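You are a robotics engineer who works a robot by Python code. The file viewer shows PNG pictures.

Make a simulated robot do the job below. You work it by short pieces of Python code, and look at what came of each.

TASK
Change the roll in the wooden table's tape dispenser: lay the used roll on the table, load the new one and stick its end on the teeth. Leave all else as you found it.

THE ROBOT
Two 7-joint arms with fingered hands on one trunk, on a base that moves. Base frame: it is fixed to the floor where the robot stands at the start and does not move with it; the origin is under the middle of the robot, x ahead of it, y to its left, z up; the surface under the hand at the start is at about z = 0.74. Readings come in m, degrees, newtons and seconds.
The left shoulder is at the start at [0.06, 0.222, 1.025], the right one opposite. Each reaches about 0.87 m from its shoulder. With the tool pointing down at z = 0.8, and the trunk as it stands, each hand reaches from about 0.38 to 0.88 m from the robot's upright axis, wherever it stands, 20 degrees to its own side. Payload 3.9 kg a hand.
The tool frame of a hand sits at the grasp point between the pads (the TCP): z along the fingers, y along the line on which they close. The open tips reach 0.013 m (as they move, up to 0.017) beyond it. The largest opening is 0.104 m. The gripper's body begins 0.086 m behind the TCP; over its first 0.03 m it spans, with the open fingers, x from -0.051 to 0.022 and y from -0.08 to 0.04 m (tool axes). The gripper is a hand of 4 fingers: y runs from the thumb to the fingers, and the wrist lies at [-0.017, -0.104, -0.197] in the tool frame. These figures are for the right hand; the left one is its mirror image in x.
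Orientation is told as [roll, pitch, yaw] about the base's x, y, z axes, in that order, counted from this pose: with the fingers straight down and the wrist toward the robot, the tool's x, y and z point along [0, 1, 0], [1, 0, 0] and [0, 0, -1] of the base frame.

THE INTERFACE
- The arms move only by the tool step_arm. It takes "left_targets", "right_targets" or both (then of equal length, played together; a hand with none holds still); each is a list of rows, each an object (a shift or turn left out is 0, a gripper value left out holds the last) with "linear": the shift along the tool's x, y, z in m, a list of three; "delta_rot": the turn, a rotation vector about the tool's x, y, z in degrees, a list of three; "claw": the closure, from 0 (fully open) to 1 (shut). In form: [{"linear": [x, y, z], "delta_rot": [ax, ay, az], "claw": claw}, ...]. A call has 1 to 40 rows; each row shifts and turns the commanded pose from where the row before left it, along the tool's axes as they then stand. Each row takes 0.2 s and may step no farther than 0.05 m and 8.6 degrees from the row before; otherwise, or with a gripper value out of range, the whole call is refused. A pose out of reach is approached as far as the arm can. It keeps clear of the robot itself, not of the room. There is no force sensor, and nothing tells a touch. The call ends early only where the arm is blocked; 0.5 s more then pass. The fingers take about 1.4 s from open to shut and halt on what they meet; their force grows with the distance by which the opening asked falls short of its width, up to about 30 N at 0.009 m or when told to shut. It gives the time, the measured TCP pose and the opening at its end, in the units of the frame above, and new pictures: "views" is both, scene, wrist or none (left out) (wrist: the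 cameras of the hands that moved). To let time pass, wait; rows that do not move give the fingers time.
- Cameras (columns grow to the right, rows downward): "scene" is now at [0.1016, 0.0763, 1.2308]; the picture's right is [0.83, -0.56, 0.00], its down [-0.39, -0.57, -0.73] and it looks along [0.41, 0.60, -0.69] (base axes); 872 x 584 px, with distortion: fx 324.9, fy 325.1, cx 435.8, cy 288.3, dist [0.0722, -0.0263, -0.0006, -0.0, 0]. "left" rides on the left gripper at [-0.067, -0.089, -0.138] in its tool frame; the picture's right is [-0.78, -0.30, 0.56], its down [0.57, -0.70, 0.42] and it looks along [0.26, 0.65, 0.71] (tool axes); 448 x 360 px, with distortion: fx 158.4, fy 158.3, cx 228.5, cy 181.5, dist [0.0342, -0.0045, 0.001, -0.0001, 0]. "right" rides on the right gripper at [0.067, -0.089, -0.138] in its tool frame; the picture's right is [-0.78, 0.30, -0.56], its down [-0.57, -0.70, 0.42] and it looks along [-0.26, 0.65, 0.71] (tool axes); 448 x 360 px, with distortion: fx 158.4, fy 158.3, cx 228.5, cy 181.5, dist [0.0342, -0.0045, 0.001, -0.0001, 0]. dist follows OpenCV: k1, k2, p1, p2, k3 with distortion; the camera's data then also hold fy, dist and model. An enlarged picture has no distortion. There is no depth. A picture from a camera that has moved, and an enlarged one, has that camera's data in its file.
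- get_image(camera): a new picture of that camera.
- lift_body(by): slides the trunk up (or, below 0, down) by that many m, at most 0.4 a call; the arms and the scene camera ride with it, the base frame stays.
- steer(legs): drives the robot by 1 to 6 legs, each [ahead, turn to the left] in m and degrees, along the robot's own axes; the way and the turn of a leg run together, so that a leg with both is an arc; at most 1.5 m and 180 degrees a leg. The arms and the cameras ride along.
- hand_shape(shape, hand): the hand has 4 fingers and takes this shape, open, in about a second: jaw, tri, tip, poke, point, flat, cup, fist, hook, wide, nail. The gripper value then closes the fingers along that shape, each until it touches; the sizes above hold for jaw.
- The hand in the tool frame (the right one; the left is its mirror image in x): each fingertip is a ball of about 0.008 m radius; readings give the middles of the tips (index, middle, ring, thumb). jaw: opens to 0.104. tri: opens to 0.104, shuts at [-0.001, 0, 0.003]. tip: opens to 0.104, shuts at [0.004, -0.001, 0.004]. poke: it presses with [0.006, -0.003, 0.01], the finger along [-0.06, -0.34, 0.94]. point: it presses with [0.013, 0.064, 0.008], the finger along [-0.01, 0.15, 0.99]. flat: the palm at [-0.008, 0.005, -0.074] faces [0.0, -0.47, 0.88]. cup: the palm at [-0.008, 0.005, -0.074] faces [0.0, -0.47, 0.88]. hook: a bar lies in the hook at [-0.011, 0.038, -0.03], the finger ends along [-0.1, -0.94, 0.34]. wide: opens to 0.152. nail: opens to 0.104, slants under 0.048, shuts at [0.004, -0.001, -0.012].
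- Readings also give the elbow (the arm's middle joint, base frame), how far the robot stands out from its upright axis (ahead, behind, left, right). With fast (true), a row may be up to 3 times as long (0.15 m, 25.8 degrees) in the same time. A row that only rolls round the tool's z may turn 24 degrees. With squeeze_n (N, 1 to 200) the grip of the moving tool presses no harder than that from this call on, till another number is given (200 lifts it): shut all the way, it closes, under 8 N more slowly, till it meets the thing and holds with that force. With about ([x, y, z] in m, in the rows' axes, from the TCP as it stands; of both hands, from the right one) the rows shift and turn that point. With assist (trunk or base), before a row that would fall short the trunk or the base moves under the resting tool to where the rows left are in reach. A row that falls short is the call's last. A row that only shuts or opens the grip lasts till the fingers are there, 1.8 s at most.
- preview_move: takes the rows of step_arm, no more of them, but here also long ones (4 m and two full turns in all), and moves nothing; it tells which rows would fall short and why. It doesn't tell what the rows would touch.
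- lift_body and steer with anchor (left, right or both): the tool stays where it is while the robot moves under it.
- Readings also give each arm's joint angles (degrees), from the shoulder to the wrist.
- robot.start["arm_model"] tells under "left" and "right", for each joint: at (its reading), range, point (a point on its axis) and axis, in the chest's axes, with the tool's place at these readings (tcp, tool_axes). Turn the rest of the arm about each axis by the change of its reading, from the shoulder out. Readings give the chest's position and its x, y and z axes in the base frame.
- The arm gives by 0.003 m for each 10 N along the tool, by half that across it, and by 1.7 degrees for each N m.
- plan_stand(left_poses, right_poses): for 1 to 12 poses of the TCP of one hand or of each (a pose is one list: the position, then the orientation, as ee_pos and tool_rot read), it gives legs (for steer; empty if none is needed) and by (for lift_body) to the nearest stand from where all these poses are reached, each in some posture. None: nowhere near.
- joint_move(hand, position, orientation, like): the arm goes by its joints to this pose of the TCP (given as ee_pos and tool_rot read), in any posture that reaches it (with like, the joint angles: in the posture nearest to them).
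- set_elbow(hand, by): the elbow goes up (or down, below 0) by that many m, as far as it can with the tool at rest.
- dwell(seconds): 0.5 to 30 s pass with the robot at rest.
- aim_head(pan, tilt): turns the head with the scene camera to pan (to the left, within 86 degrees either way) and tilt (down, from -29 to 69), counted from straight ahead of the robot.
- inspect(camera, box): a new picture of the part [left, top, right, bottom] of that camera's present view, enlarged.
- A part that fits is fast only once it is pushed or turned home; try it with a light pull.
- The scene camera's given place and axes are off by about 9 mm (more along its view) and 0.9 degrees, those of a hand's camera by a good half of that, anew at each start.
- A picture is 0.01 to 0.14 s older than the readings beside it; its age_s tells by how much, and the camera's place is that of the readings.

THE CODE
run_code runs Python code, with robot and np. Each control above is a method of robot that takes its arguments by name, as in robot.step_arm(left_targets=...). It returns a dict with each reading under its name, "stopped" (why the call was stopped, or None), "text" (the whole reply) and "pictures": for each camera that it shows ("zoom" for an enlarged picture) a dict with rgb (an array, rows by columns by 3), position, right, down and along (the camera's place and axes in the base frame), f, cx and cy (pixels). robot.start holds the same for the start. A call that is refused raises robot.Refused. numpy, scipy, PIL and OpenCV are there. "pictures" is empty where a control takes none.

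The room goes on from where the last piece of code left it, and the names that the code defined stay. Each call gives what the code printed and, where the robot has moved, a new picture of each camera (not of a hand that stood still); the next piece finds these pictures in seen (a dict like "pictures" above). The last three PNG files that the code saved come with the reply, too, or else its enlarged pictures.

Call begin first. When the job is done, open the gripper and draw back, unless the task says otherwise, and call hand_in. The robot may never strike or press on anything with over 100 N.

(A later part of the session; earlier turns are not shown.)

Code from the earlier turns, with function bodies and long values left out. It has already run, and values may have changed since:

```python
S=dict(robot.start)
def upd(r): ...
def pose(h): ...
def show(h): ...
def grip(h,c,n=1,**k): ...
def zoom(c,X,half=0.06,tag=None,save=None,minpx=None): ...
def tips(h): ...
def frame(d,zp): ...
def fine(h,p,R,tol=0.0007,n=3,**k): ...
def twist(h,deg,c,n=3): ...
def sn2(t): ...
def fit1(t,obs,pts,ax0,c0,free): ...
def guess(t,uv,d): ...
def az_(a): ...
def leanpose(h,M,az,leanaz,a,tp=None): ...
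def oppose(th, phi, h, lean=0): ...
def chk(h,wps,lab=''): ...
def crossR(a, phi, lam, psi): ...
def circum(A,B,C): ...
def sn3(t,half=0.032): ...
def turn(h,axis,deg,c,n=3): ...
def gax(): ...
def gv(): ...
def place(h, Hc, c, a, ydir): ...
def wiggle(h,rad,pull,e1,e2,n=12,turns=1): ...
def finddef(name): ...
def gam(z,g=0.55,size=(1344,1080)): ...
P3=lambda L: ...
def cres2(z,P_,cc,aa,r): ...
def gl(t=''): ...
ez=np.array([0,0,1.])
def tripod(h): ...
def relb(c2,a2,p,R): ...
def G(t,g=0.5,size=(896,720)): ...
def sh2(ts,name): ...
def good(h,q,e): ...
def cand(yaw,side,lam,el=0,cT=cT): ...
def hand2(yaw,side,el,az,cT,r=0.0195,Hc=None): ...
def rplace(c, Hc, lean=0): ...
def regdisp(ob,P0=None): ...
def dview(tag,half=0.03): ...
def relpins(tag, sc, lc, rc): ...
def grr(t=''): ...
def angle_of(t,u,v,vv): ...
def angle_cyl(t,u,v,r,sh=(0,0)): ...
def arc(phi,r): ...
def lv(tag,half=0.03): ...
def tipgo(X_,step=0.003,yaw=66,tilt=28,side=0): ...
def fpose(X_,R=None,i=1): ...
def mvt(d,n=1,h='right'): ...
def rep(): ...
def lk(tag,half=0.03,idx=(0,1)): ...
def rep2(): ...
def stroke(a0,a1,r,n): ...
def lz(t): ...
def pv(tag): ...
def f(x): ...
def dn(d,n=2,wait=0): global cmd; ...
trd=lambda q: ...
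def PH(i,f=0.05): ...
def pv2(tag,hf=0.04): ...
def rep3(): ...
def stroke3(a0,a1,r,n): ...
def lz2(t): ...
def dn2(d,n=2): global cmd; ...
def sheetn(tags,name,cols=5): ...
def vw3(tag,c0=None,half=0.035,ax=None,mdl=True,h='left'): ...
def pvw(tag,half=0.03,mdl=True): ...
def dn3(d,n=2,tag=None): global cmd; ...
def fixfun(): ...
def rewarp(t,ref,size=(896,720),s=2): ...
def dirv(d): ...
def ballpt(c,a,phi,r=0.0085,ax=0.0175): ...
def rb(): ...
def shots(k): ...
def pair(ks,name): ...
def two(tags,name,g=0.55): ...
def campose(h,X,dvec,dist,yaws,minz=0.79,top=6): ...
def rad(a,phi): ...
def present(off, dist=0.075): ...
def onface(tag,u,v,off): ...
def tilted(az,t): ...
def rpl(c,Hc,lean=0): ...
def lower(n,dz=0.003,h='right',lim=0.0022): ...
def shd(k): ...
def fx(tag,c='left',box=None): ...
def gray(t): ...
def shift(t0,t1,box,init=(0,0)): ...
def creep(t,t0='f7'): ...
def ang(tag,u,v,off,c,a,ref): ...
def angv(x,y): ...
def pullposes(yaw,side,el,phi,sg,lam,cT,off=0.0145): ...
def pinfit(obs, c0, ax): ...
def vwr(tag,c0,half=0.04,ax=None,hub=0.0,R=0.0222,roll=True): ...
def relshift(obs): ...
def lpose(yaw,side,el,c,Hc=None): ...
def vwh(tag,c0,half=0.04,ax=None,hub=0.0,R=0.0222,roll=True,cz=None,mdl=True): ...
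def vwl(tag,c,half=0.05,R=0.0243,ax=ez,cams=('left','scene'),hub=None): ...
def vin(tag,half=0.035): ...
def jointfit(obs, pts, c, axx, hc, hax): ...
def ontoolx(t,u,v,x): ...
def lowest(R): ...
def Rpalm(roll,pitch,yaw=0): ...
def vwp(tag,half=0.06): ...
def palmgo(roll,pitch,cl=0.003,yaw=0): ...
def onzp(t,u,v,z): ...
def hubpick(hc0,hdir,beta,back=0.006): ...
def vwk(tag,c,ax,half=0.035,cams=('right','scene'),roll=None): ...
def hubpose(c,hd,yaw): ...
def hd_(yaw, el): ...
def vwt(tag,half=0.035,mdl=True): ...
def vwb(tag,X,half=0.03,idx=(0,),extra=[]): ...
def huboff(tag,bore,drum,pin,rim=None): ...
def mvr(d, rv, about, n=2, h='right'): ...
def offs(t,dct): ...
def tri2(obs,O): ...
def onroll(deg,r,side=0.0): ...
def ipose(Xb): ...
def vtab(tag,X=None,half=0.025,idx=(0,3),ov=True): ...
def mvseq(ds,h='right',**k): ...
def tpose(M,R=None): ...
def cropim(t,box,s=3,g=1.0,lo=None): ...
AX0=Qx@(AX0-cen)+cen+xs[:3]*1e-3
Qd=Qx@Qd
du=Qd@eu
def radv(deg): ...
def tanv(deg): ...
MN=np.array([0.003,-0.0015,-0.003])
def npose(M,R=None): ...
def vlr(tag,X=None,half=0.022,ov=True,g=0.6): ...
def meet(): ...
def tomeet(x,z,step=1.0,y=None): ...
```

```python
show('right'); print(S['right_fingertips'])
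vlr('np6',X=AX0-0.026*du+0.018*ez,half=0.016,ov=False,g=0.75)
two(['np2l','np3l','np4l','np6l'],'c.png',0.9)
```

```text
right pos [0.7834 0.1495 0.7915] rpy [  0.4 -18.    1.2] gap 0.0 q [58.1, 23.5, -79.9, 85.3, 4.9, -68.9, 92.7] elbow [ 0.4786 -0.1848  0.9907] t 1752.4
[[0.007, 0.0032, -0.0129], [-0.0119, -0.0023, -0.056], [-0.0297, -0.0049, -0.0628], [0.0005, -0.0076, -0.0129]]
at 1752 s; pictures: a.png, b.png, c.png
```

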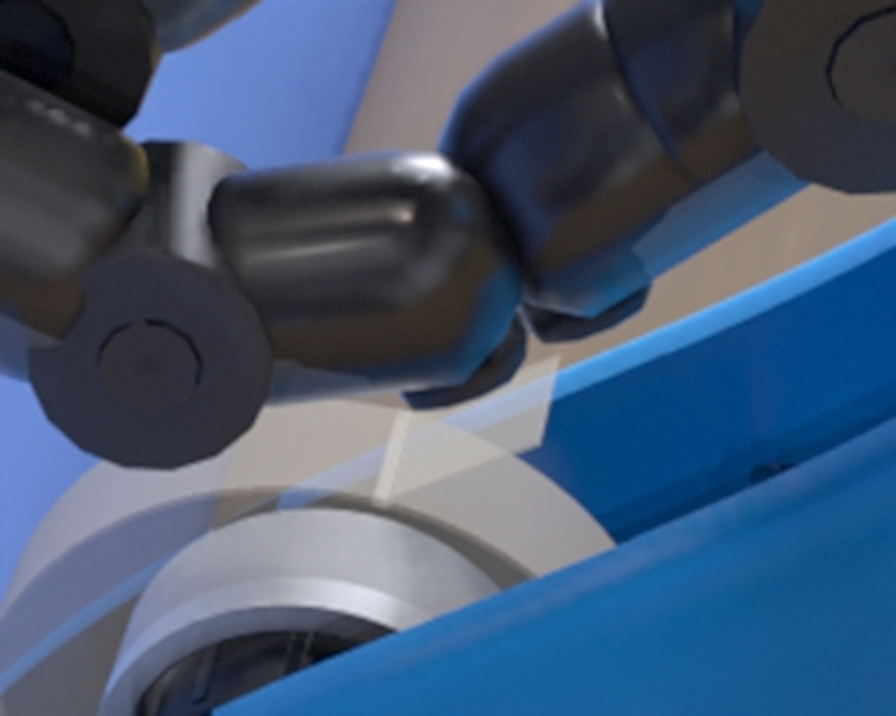

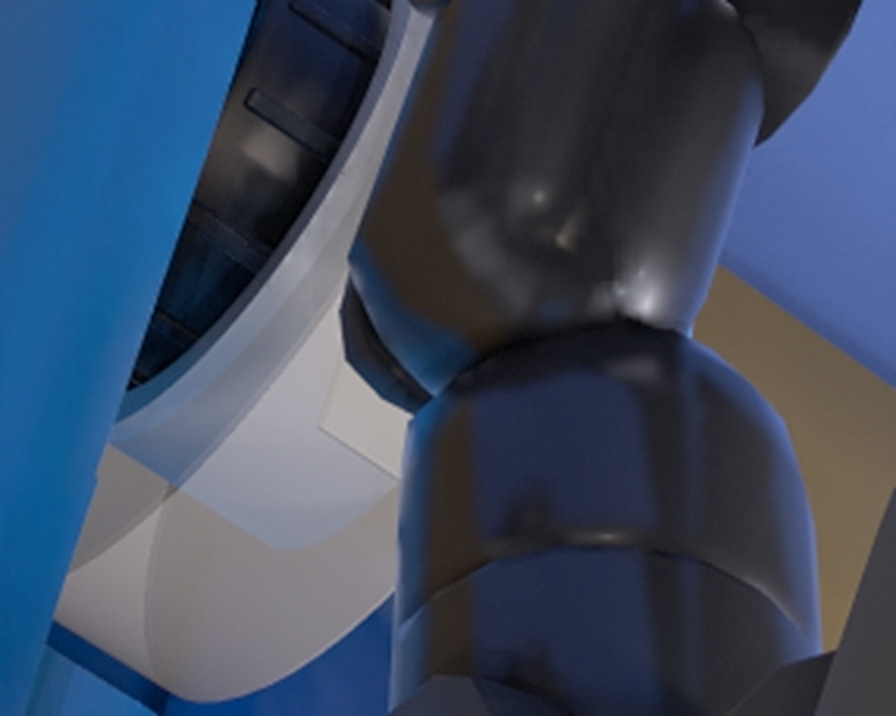

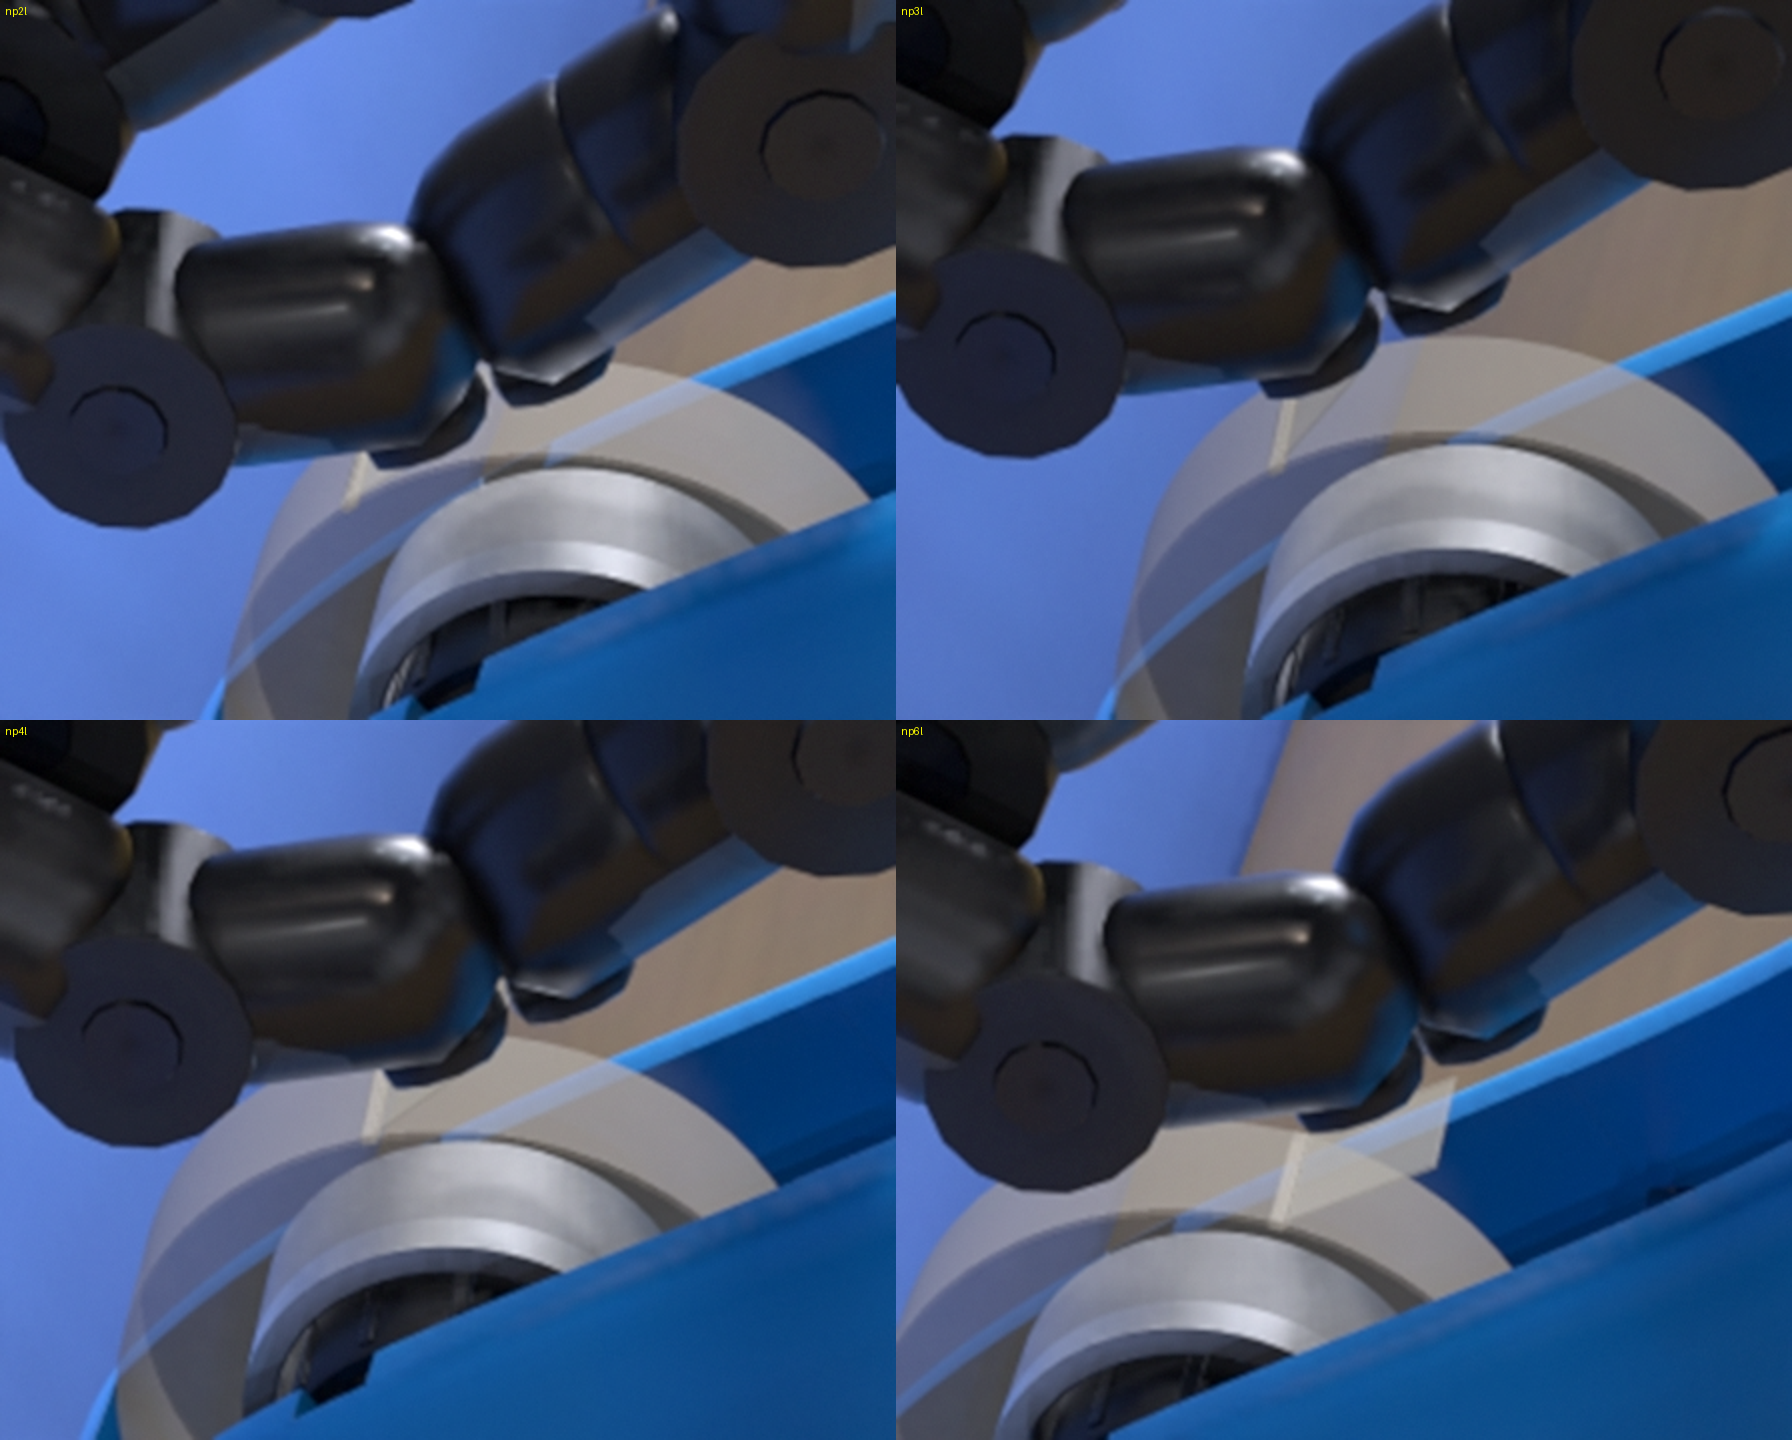

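```python
mvseq([0.002*ez]*5+[0.005*ez]*5); show('right')
vlr('nq0',X=AX0-0.018*du+0.014*ez,half=0.026,ov=False,g=0.7)
```

```text
right pos [0.7819 0.1486 0.8259] rpy [  0.4 -18.    1.2] gap 0.0 q [60.6, 25.5, -77.8, 89.7, 8.3, -72.1, 90.5] elbow [ 0.482  -0.1875  1.0031] t 1754.8
at 1755 s; pictures: scene, right, a.png, b.png
```

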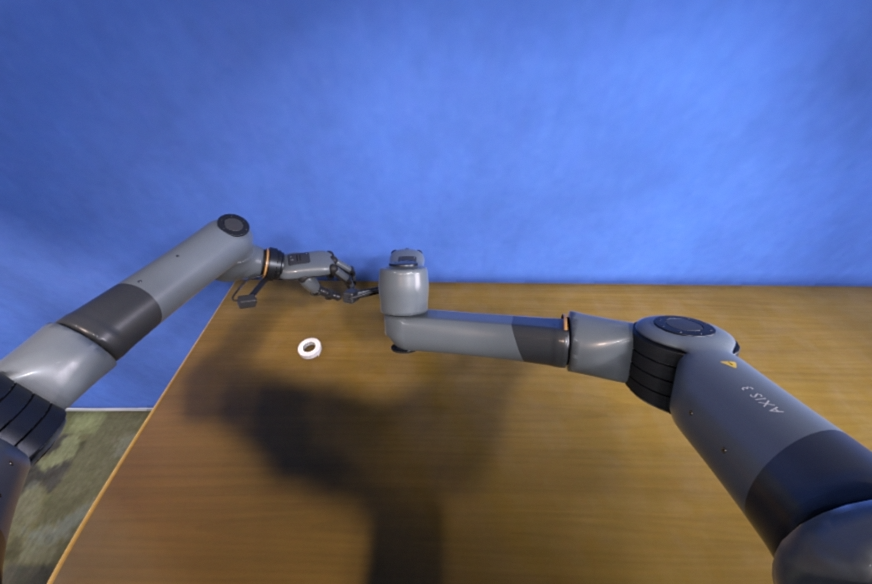

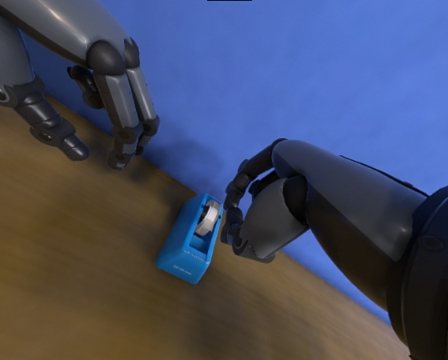

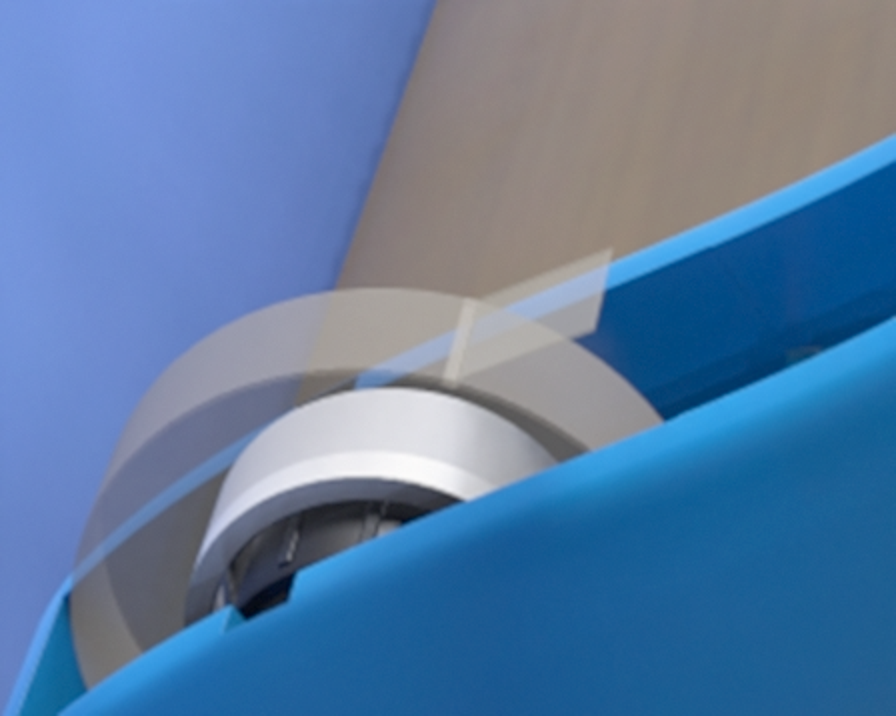

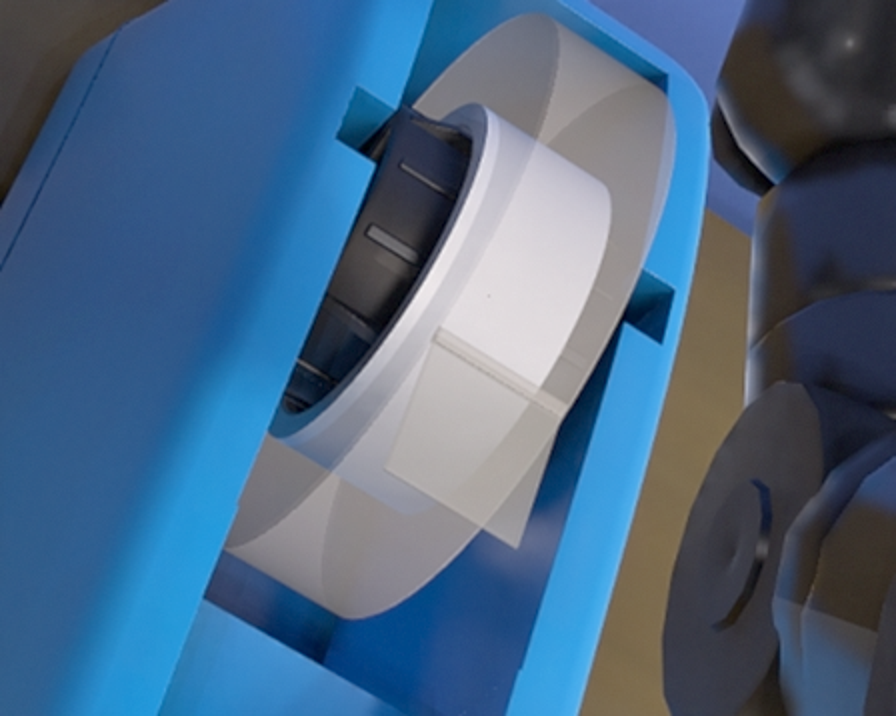

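```python
O={'nq0l':offs('nq0l',dict(SLb=(247,620),SLf=(287,601))),'nq0r':offs('nq0r',dict(SLb=(357,86),SLf=(335,136),SRb=(674,290),SRf=(663,344),B=(667,75)))}
O['nq0l']=offs('nq0l',dict(SLf=(287,601)))
def rep_(obs):
    out={}
    for nm,o_ in obs.items():
        X,er=tri2(o_,O); d=Qd.T@(X-AX0)*1e3; out[nm]=d; print(nm,d.round(1),'r',np.hypot(d[0],d[2]).round(1),'ang',np.degrees(np.arctan2(d[0],d[2])).round(1),er)
    return out
F_=rep_(dict(tipL=[('nq0r',384,467),('nq0l',596,330)],tipR=[('nq0r',517,548),('nq0l',612,248)],rootL=[('nq0r',436,335),('nq0l',450,381)],rootR=[('nq0r',565,410),('nq0l',471,301)]))
```

```text
nq0l [[12.0, -2.7], [0.4, 3.1]]
nq0r [[5.7, 2.0], [5.3, 1.4], [5.1, 1.6], [7.4, 1.9], [4.9, 3.0]]
nq0l [[0.4, 3.1]]
tipL [-29.8   4.7  14. ] r 32.9 ang -64.7 [0.2 0.2]
tipR [-30.   -6.5  14.3] r 33.2 ang -64.5 [0. 0.]
rootL [-18.6   4.7  16.1] r 24.6 ang -49.2 [0. 0.]
rootR [-18.6  -6.6  16.3] r 24.7 ang -48.8 [0.1 0.1]
at 1755 s; pictures: none, as the robot has not moved
```

```python
grip('right',0.6,1,squeeze_n=8)
upd(robot.hand_shape(shape='tip',hand='right')); S['right_shape']='tip'
grip('right',0.68,1,squeeze_n=8); upd(robot.dwell(seconds=0.6)); print(S['right_fingertips'])
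tT=np.array(S['right_fingertips'][3])
Rp=frame(tanv(-25),-radv(-25))
def D(x,y,z): return AX0+Qd@np.array([x,y,z])*1e-3
def thp(X): return X-Rp@tT
chk('right',[(thp(D(-41,-0.5,45)),Rp),(thp(D(-41,-0.5,14)),Rp)])
fine('right',thp(D(-41,-0.5,45)),Rp,step=0.008)
fine('right',thp(D(-41,-0.5,22)),Rp,step=0.005)
print((np.array(tips('right'))[[0,3]]-AX0)@Qd*1e3)
vlr('nq1',X=D(-26,0,18),half=0.03,ov=True)
```

```text
[[0.0097, 0.0244, 0.0037], [-0.0116, -0.0035, -0.0456], [-0.0297, -0.0072, -0.0537], [-0.0003, -0.0248, 0.003]]
 right [ 59.  23. -82.  84.  -3. -69.  97.] err 0.0 elb [ 0.48 -0.18  0.99] maxflex 89.0 min|q6| 69.0
right pos [0.7911 0.154  0.8334] rpy [ -0.  -24.9   1.4] gap 0.0339 q [60.1, 24.8, -79.7, 88.2, -0.2, -71.4, 94.5] elbow [ 0.4853 -0.189   1.0004] t 1760.9
right pos [0.7906 0.1529 0.8116] rpy [  0.1 -25.4   1.8] gap 0.0339 q [58.4, 23.7, -81.0, 85.4, -3.1, -69.0, 96.2] elbow [ 0.4756 -0.1844  0.9883] t 1762.9
[[  3.1953   8.403   43.039 ]
 [-41.4808  -1.8665  22.5519]]
at 1763 s; pictures: scene, right, a.png, b.png
```

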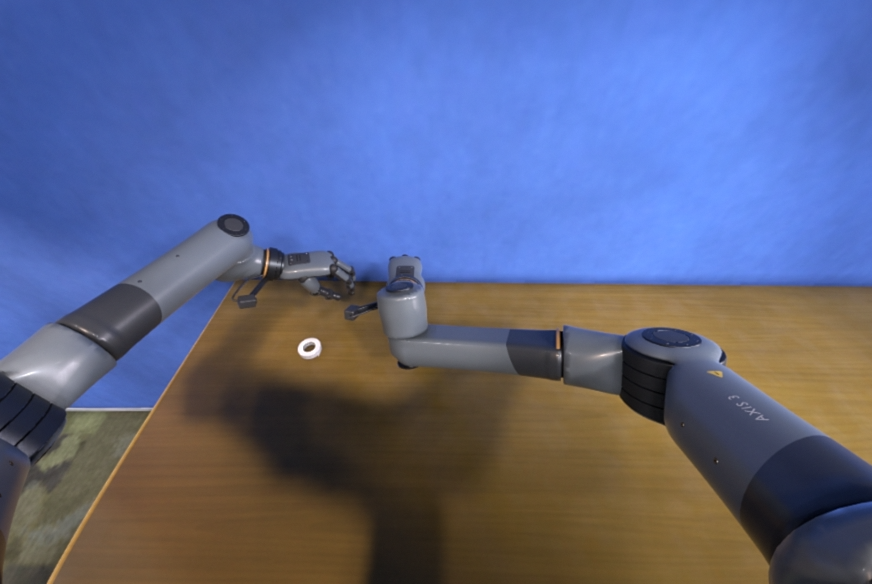

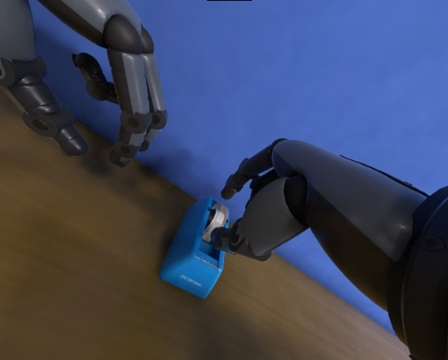

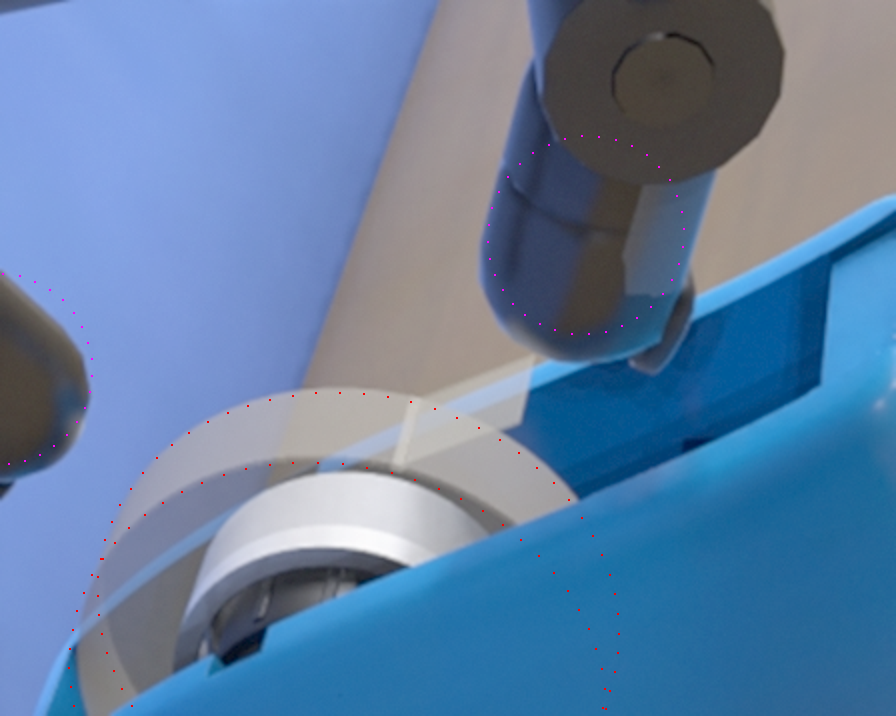

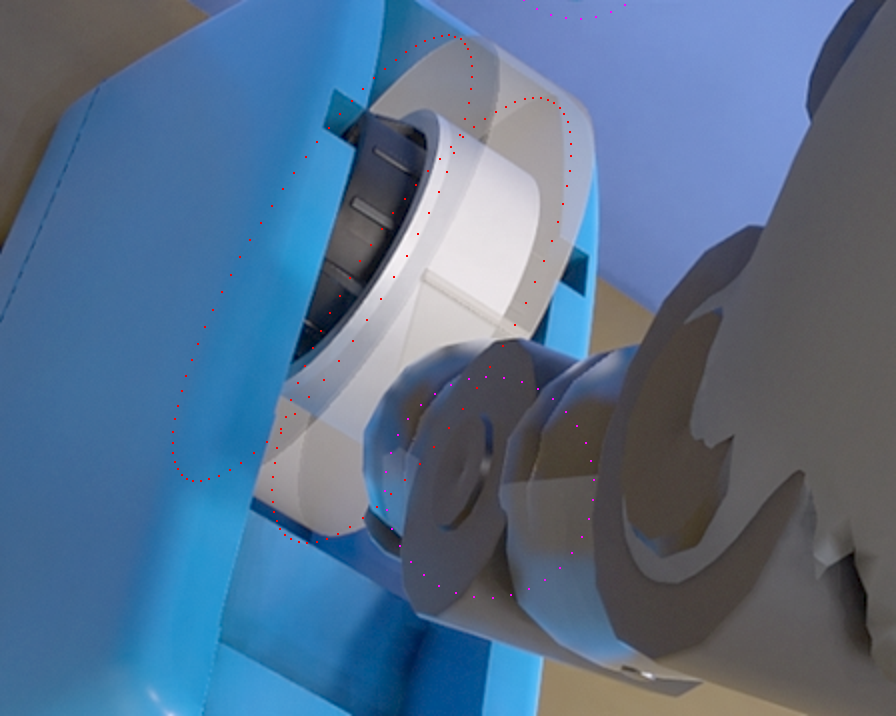

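```python
def mvD(dx,dy,dz,step=1.0):
    d=np.array([dx,dy,dz],float); n=max(1,int(np.ceil(np.linalg.norm(d)/step))); mvseq([Qd@d*1e-3/n]*n)
def tp_(): 
    t=(np.array(tips('right'))[[0,3]]-AX0)@Qd*1e3; print('idx',t[0].round(1),'thumb',t[1].round(1)); return t
mvD(0,0.7,-10,1.5); tp_()
zoom('left',D(-26,0,16),0.024,'nq2l',minpx=13)
mvD(6,0,1,1); tp_()
zoom('left',D(-26,0,16),0.024,'nq3l',minpx=13); zoom('right',D(-26,0,16),0.024,'nq3r',minpx=13)
two(['nq2l','nq3l','nq3r'],'a.png',0.7)
```

```text
idx [ 3.6 10.1 33.6] thumb [-41.1  -0.2  13.2]
idx [ 9.1 10.4 34.7] thumb [-35.6   0.2  14.3]
at 1767 s; pictures: scene, right, a.png
```

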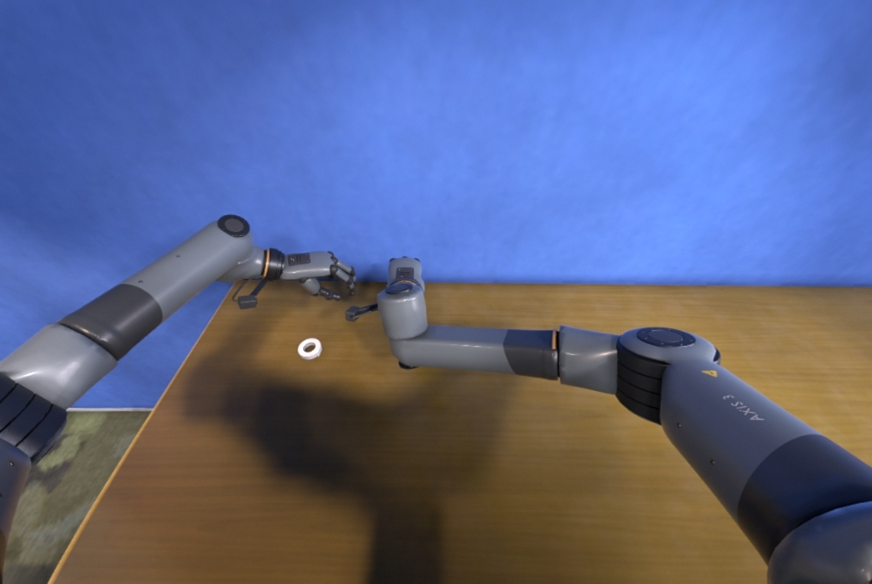

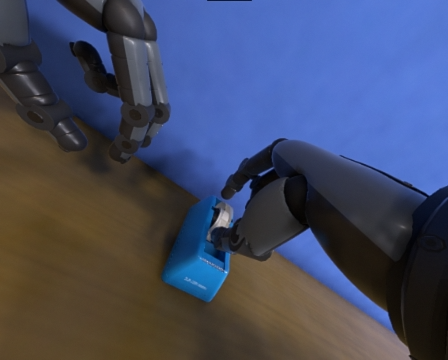

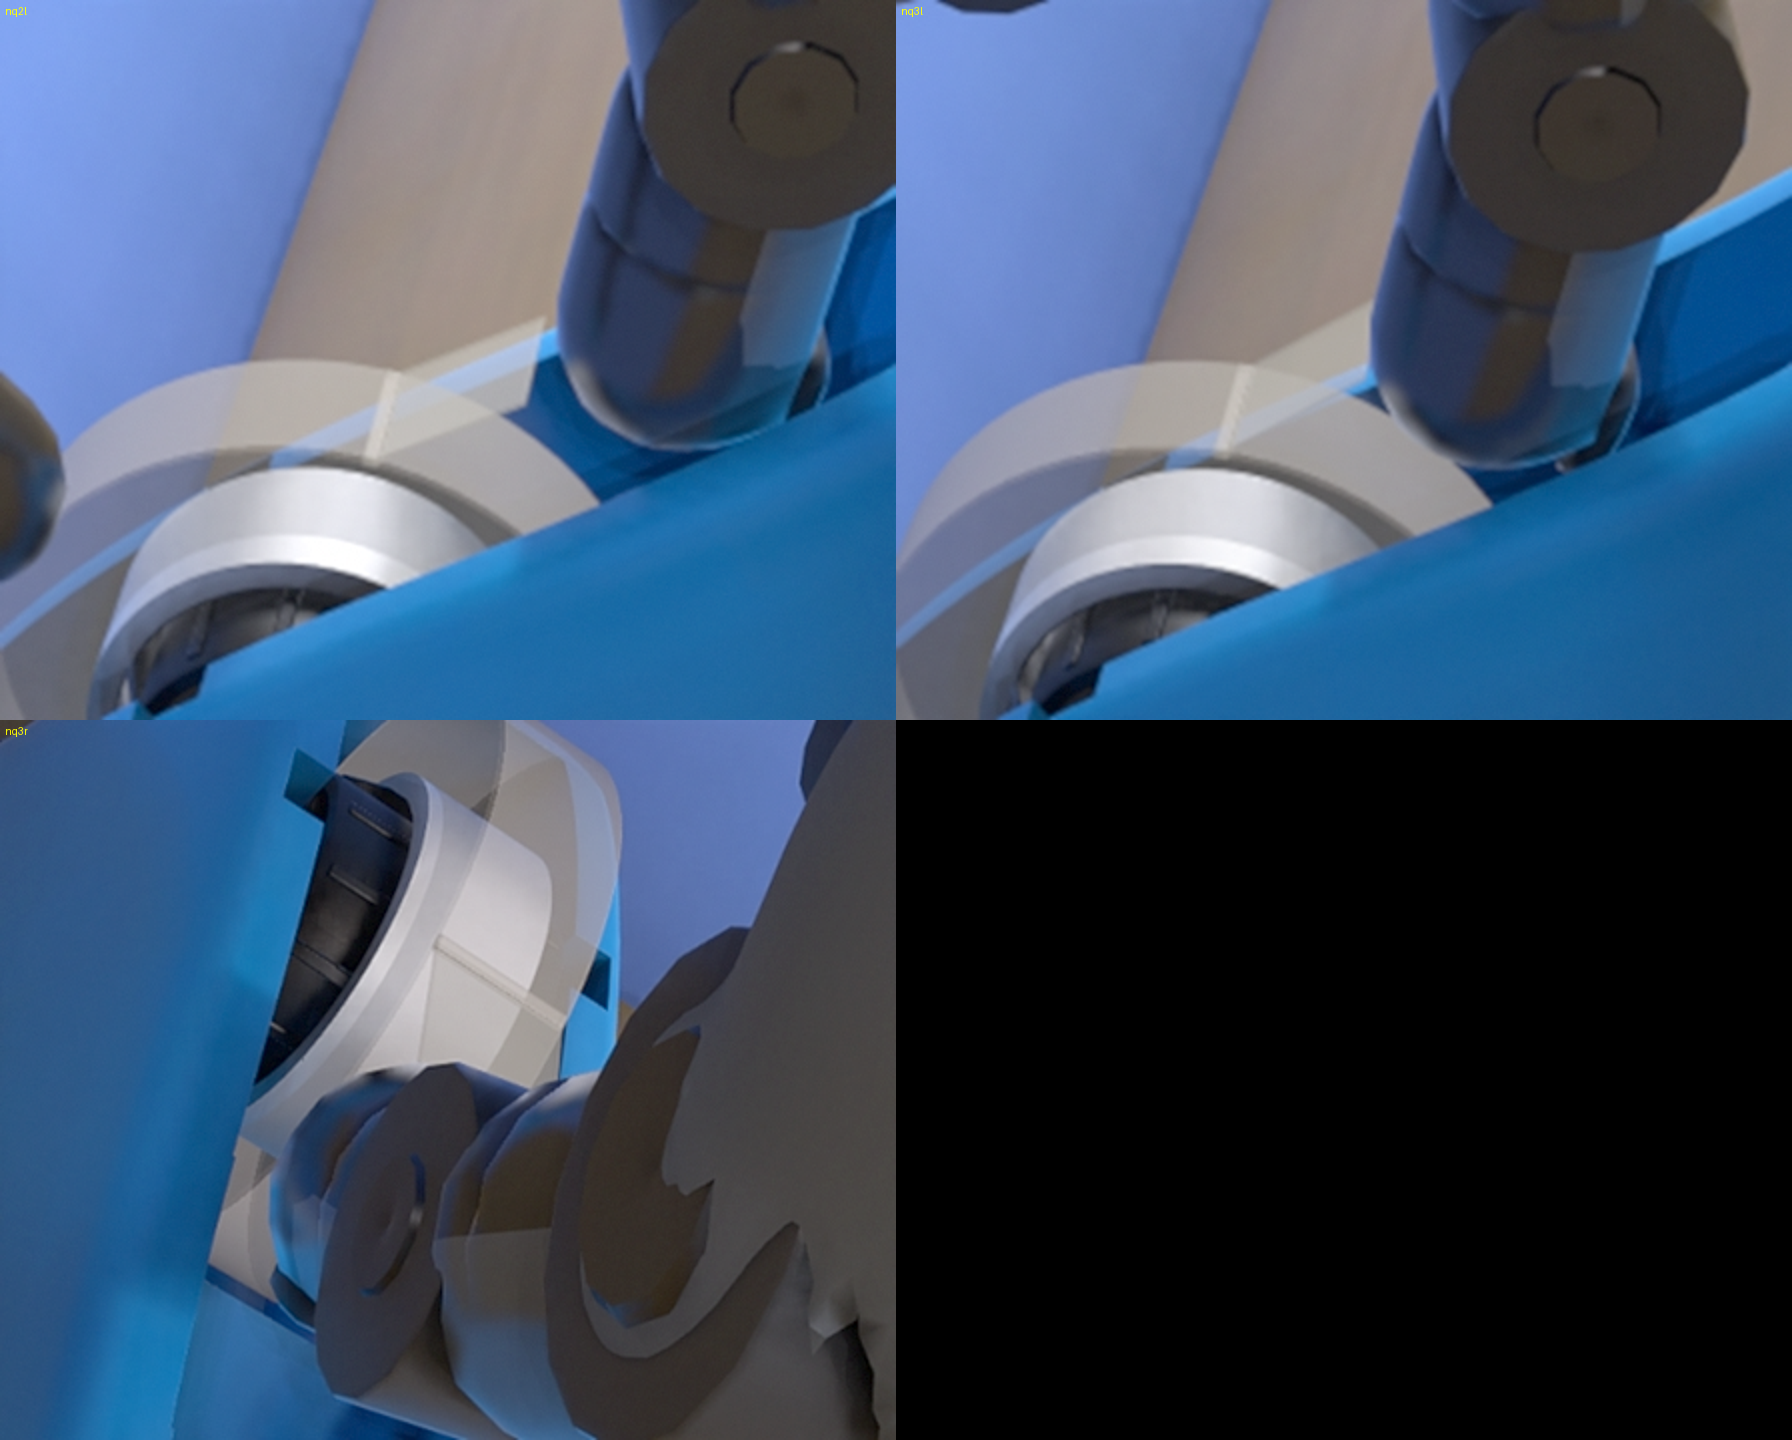

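```python
mvD(3.5,0,1.5,1); mvD(3,0,4.5,1); mvD(3.5,0,4,1); tp_()
vlr('nq4',X=D(-18,0,24),half=0.024,ov=False,g=0.7)
```

```text
idx [18.6 10.6 46.5] thumb [-26.1   0.3  26.1]
at 1771 s; pictures: scene, right, a.png, b.png
```

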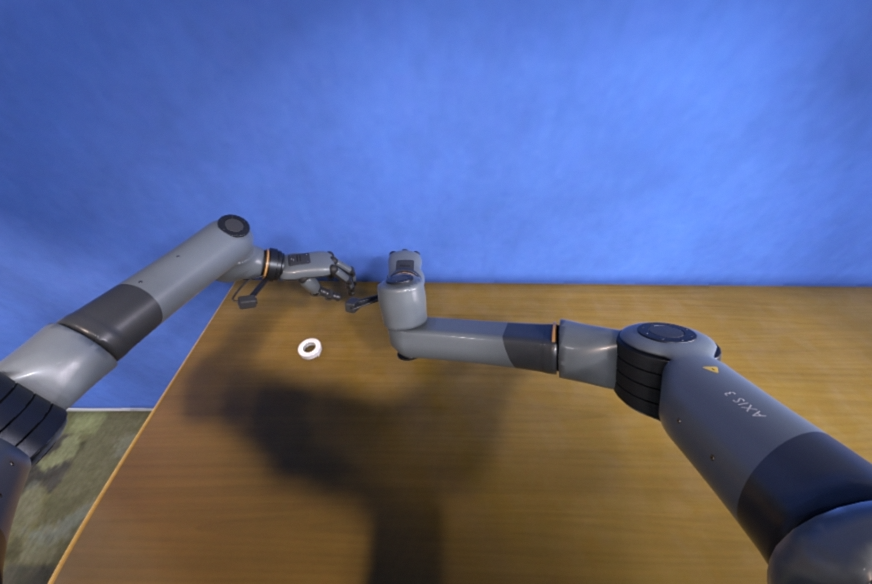

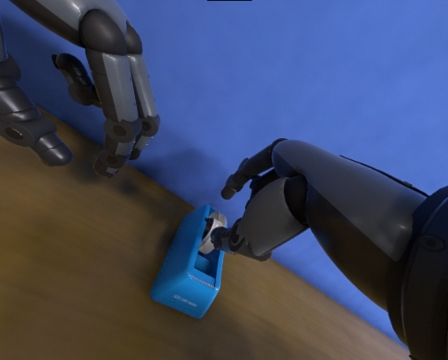

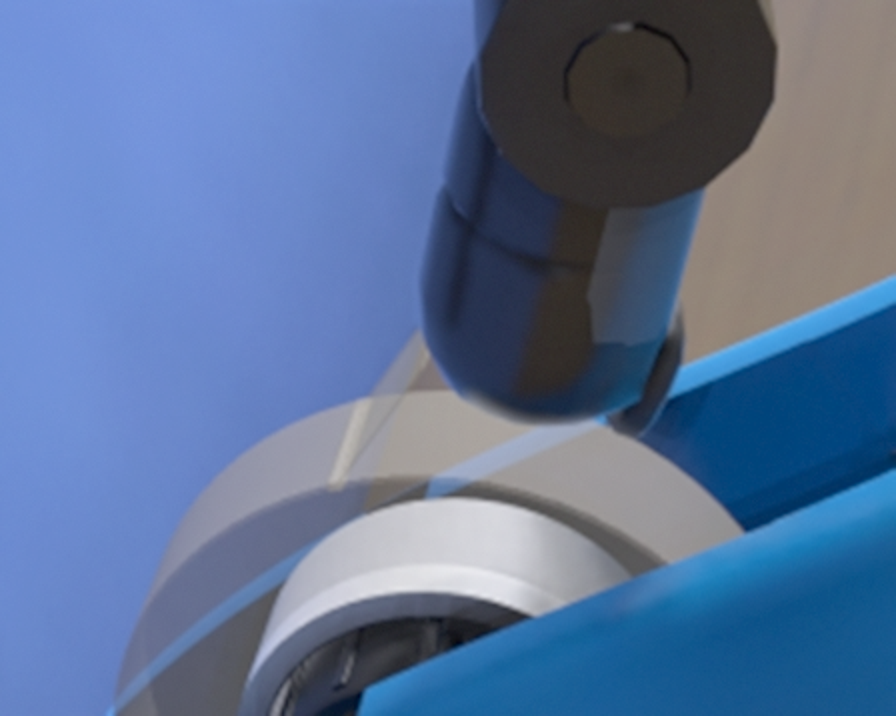

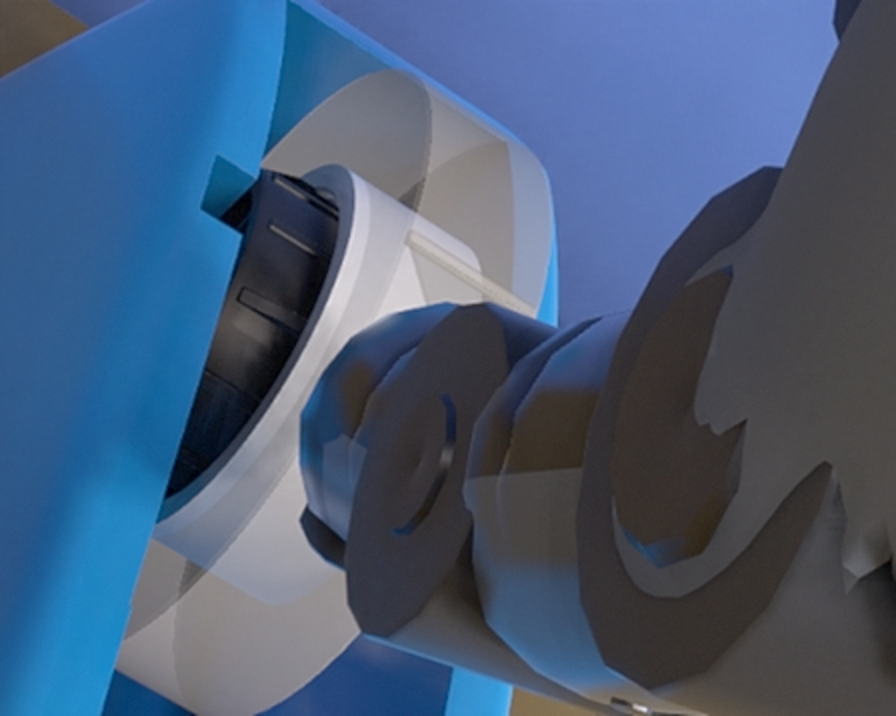

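```python
mvD(-4.5,0,-2.5,1); tp_()
vlr('nq5',X=D(-18,0,24),half=0.024,ov=False,g=0.7)
```

```text
idx [14.9 11.1 43.3] thumb [-29.8   0.9  22.9]
at 1772 s; pictures: scene, right, a.png, b.png
```

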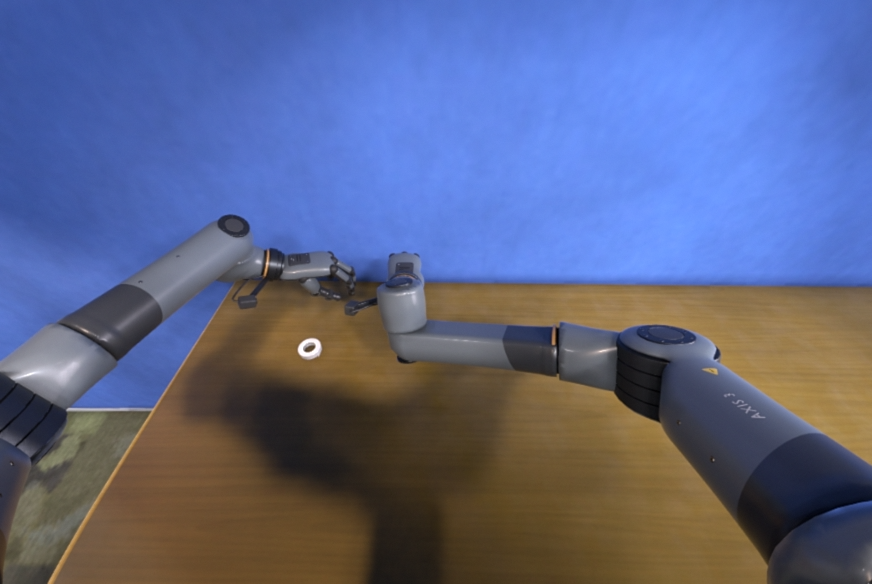

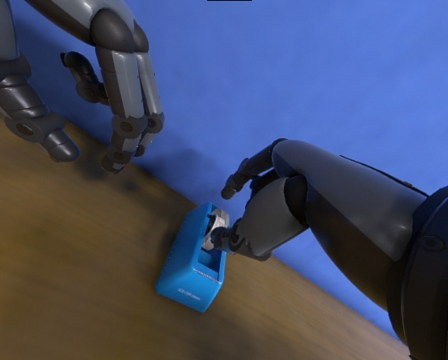

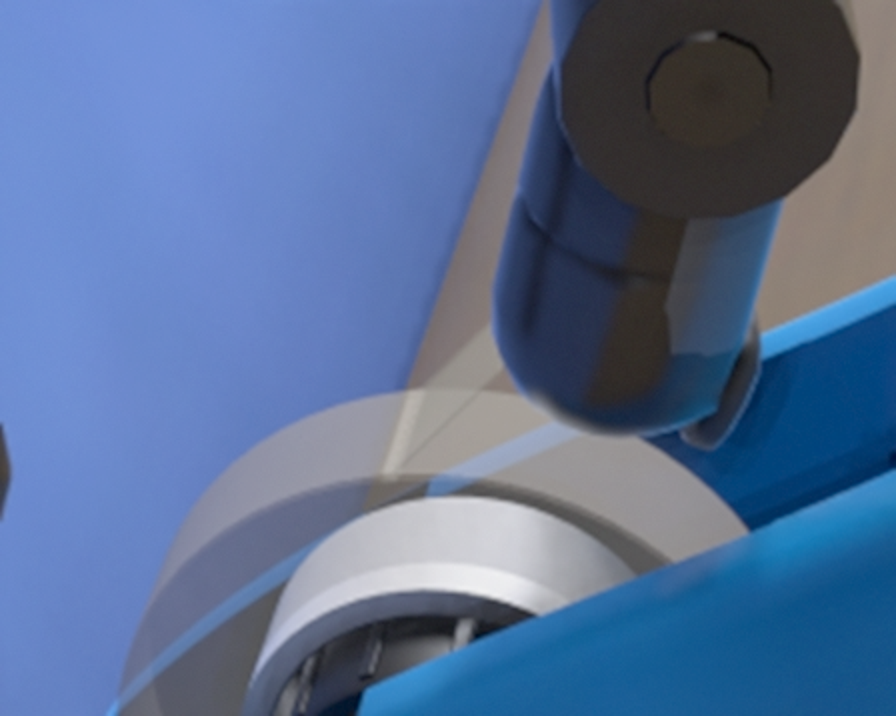

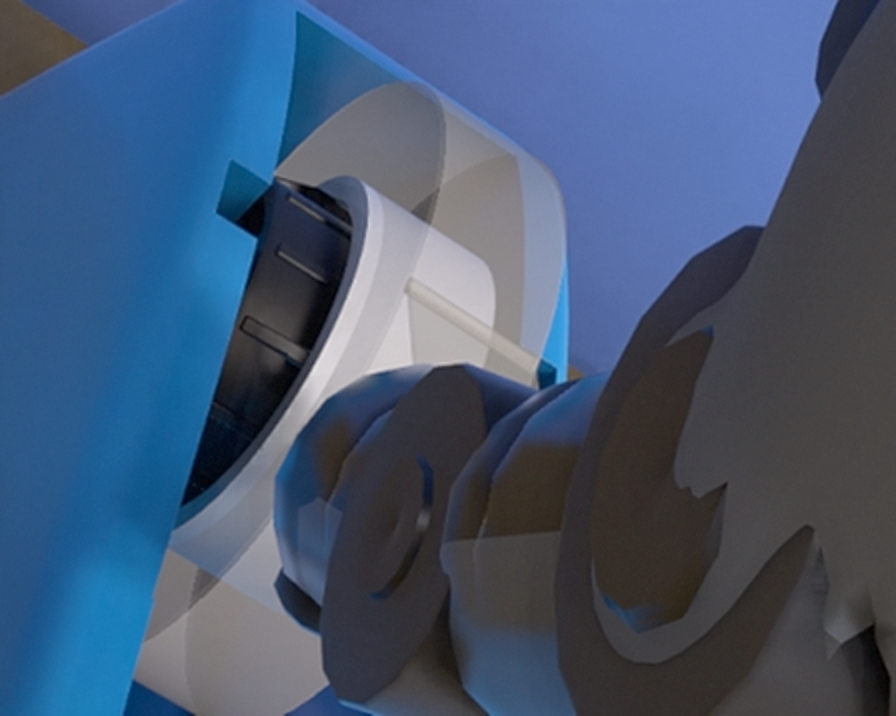

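```python
p,R=pose('right')
rows=[]
cl=np.linspace(0.68,0.92,9); ty=np.interp(cl,[0.68,0.8,0.9,0.92],[-0.0248,-0.0189,-0.0140,-0.013])
for i in range(1,9): rows.append({'linear':[0,-float(ty[i]-ty[i-1]),0],'claw':float(cl[i])})
upd(robot.step_arm(right_targets=rows,squeeze_n=8)); upd(robot.dwell(seconds=0.5)); show('right'); tp_()
vlr('nq6',X=D(-20,0,23),half=0.02,ov=False,g=0.7)
```

```text
right pos [0.7898 0.1561 0.8066] rpy [  0.1 -25.4   1.8] gap 0.0052 q [57.9, 23.2, -81.3, 84.5, -3.8, -68.6, 96.7] elbow [ 0.4807 -0.1854  0.9912] t 1774.8
idx [-10.   10.1  30.4] thumb [-30.6   1.9  23.4]
at 1775 s; pictures: scene, right, a.png, b.png
```

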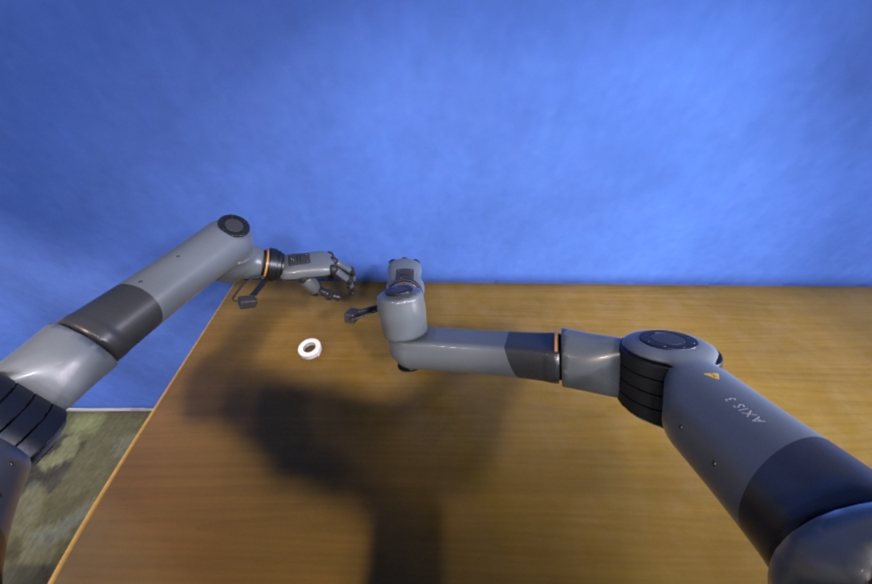

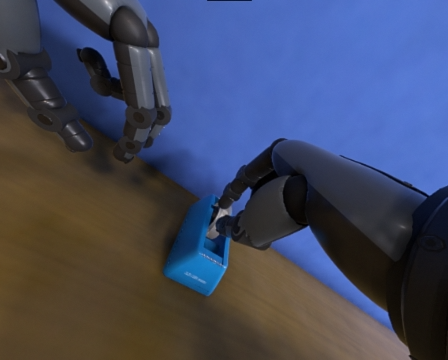

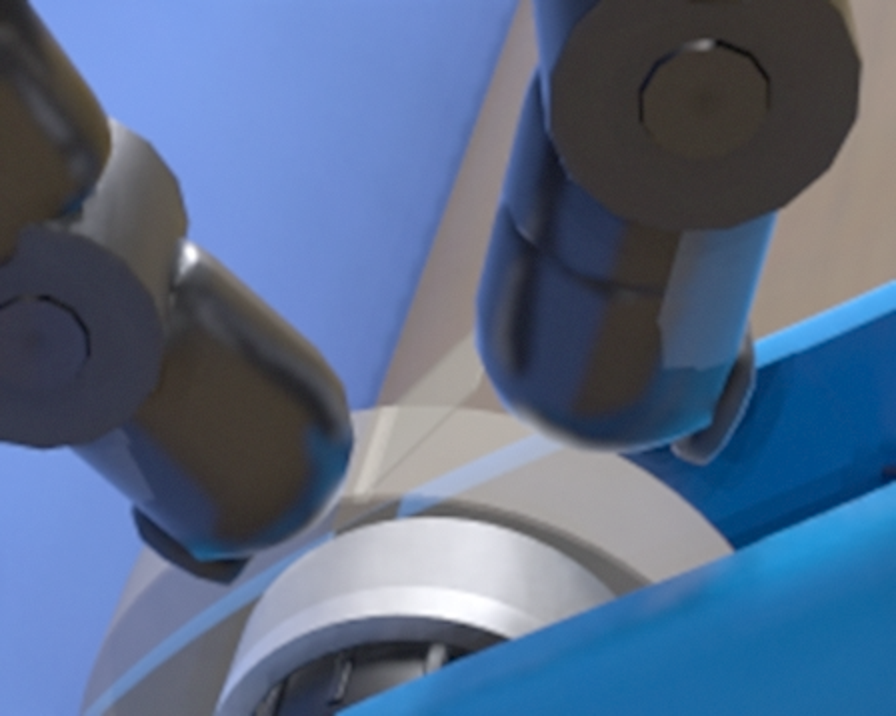

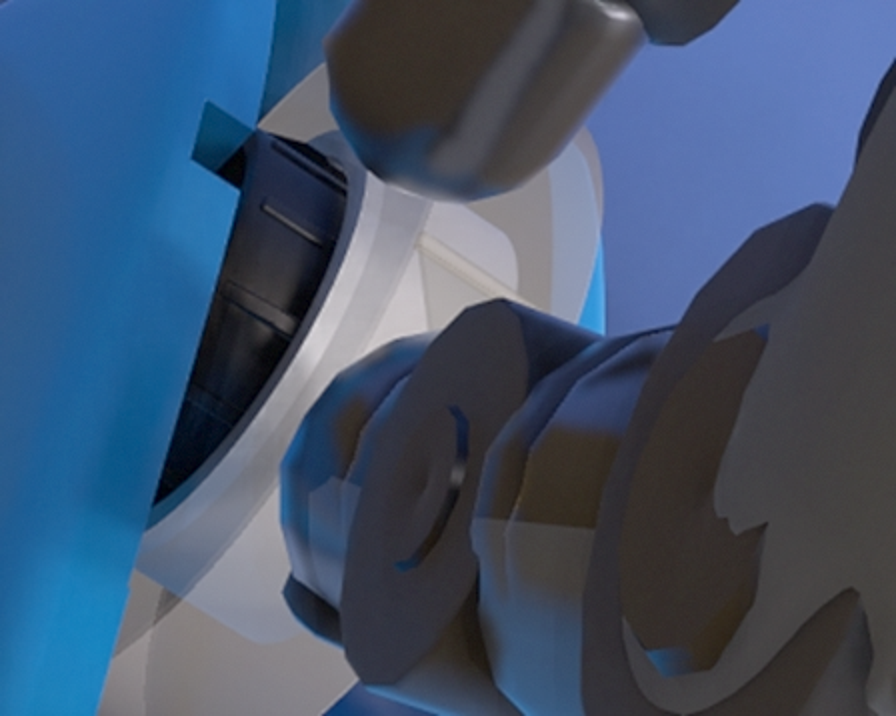

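```python
upd(robot.step_arm(right_targets=[{'linear':[0,-0.0015,0],'claw':1.0}]*4,squeeze_n=8)); upd(robot.dwell(seconds=0.7)); show('right'); tp_(); print(S['right_fingertips'])
vlr('nq7',X=D(-22,0,22),half=0.02,ov=False,g=0.7)
```

```text
right pos [0.7847 0.1543 0.8046] rpy [  0.1 -25.4   1.8] gap 0.0001 q [58.4, 23.8, -82.4, 85.5, -3.5, -69.2, 97.7] elbow [ 0.4763 -0.1874  0.989 ] t 1776.9
idx [-23.3   6.9  27.4] thumb [-28.4  -0.5  25. ]
[[0.0068, 0.002, 0.0026], [-0.0115, -0.0028, -0.0539], [-0.0297, -0.0056, -0.0608], [-0.0006, -0.0037, 0.0026]]
at 1777 s; pictures: scene, right, a.png, b.png
```

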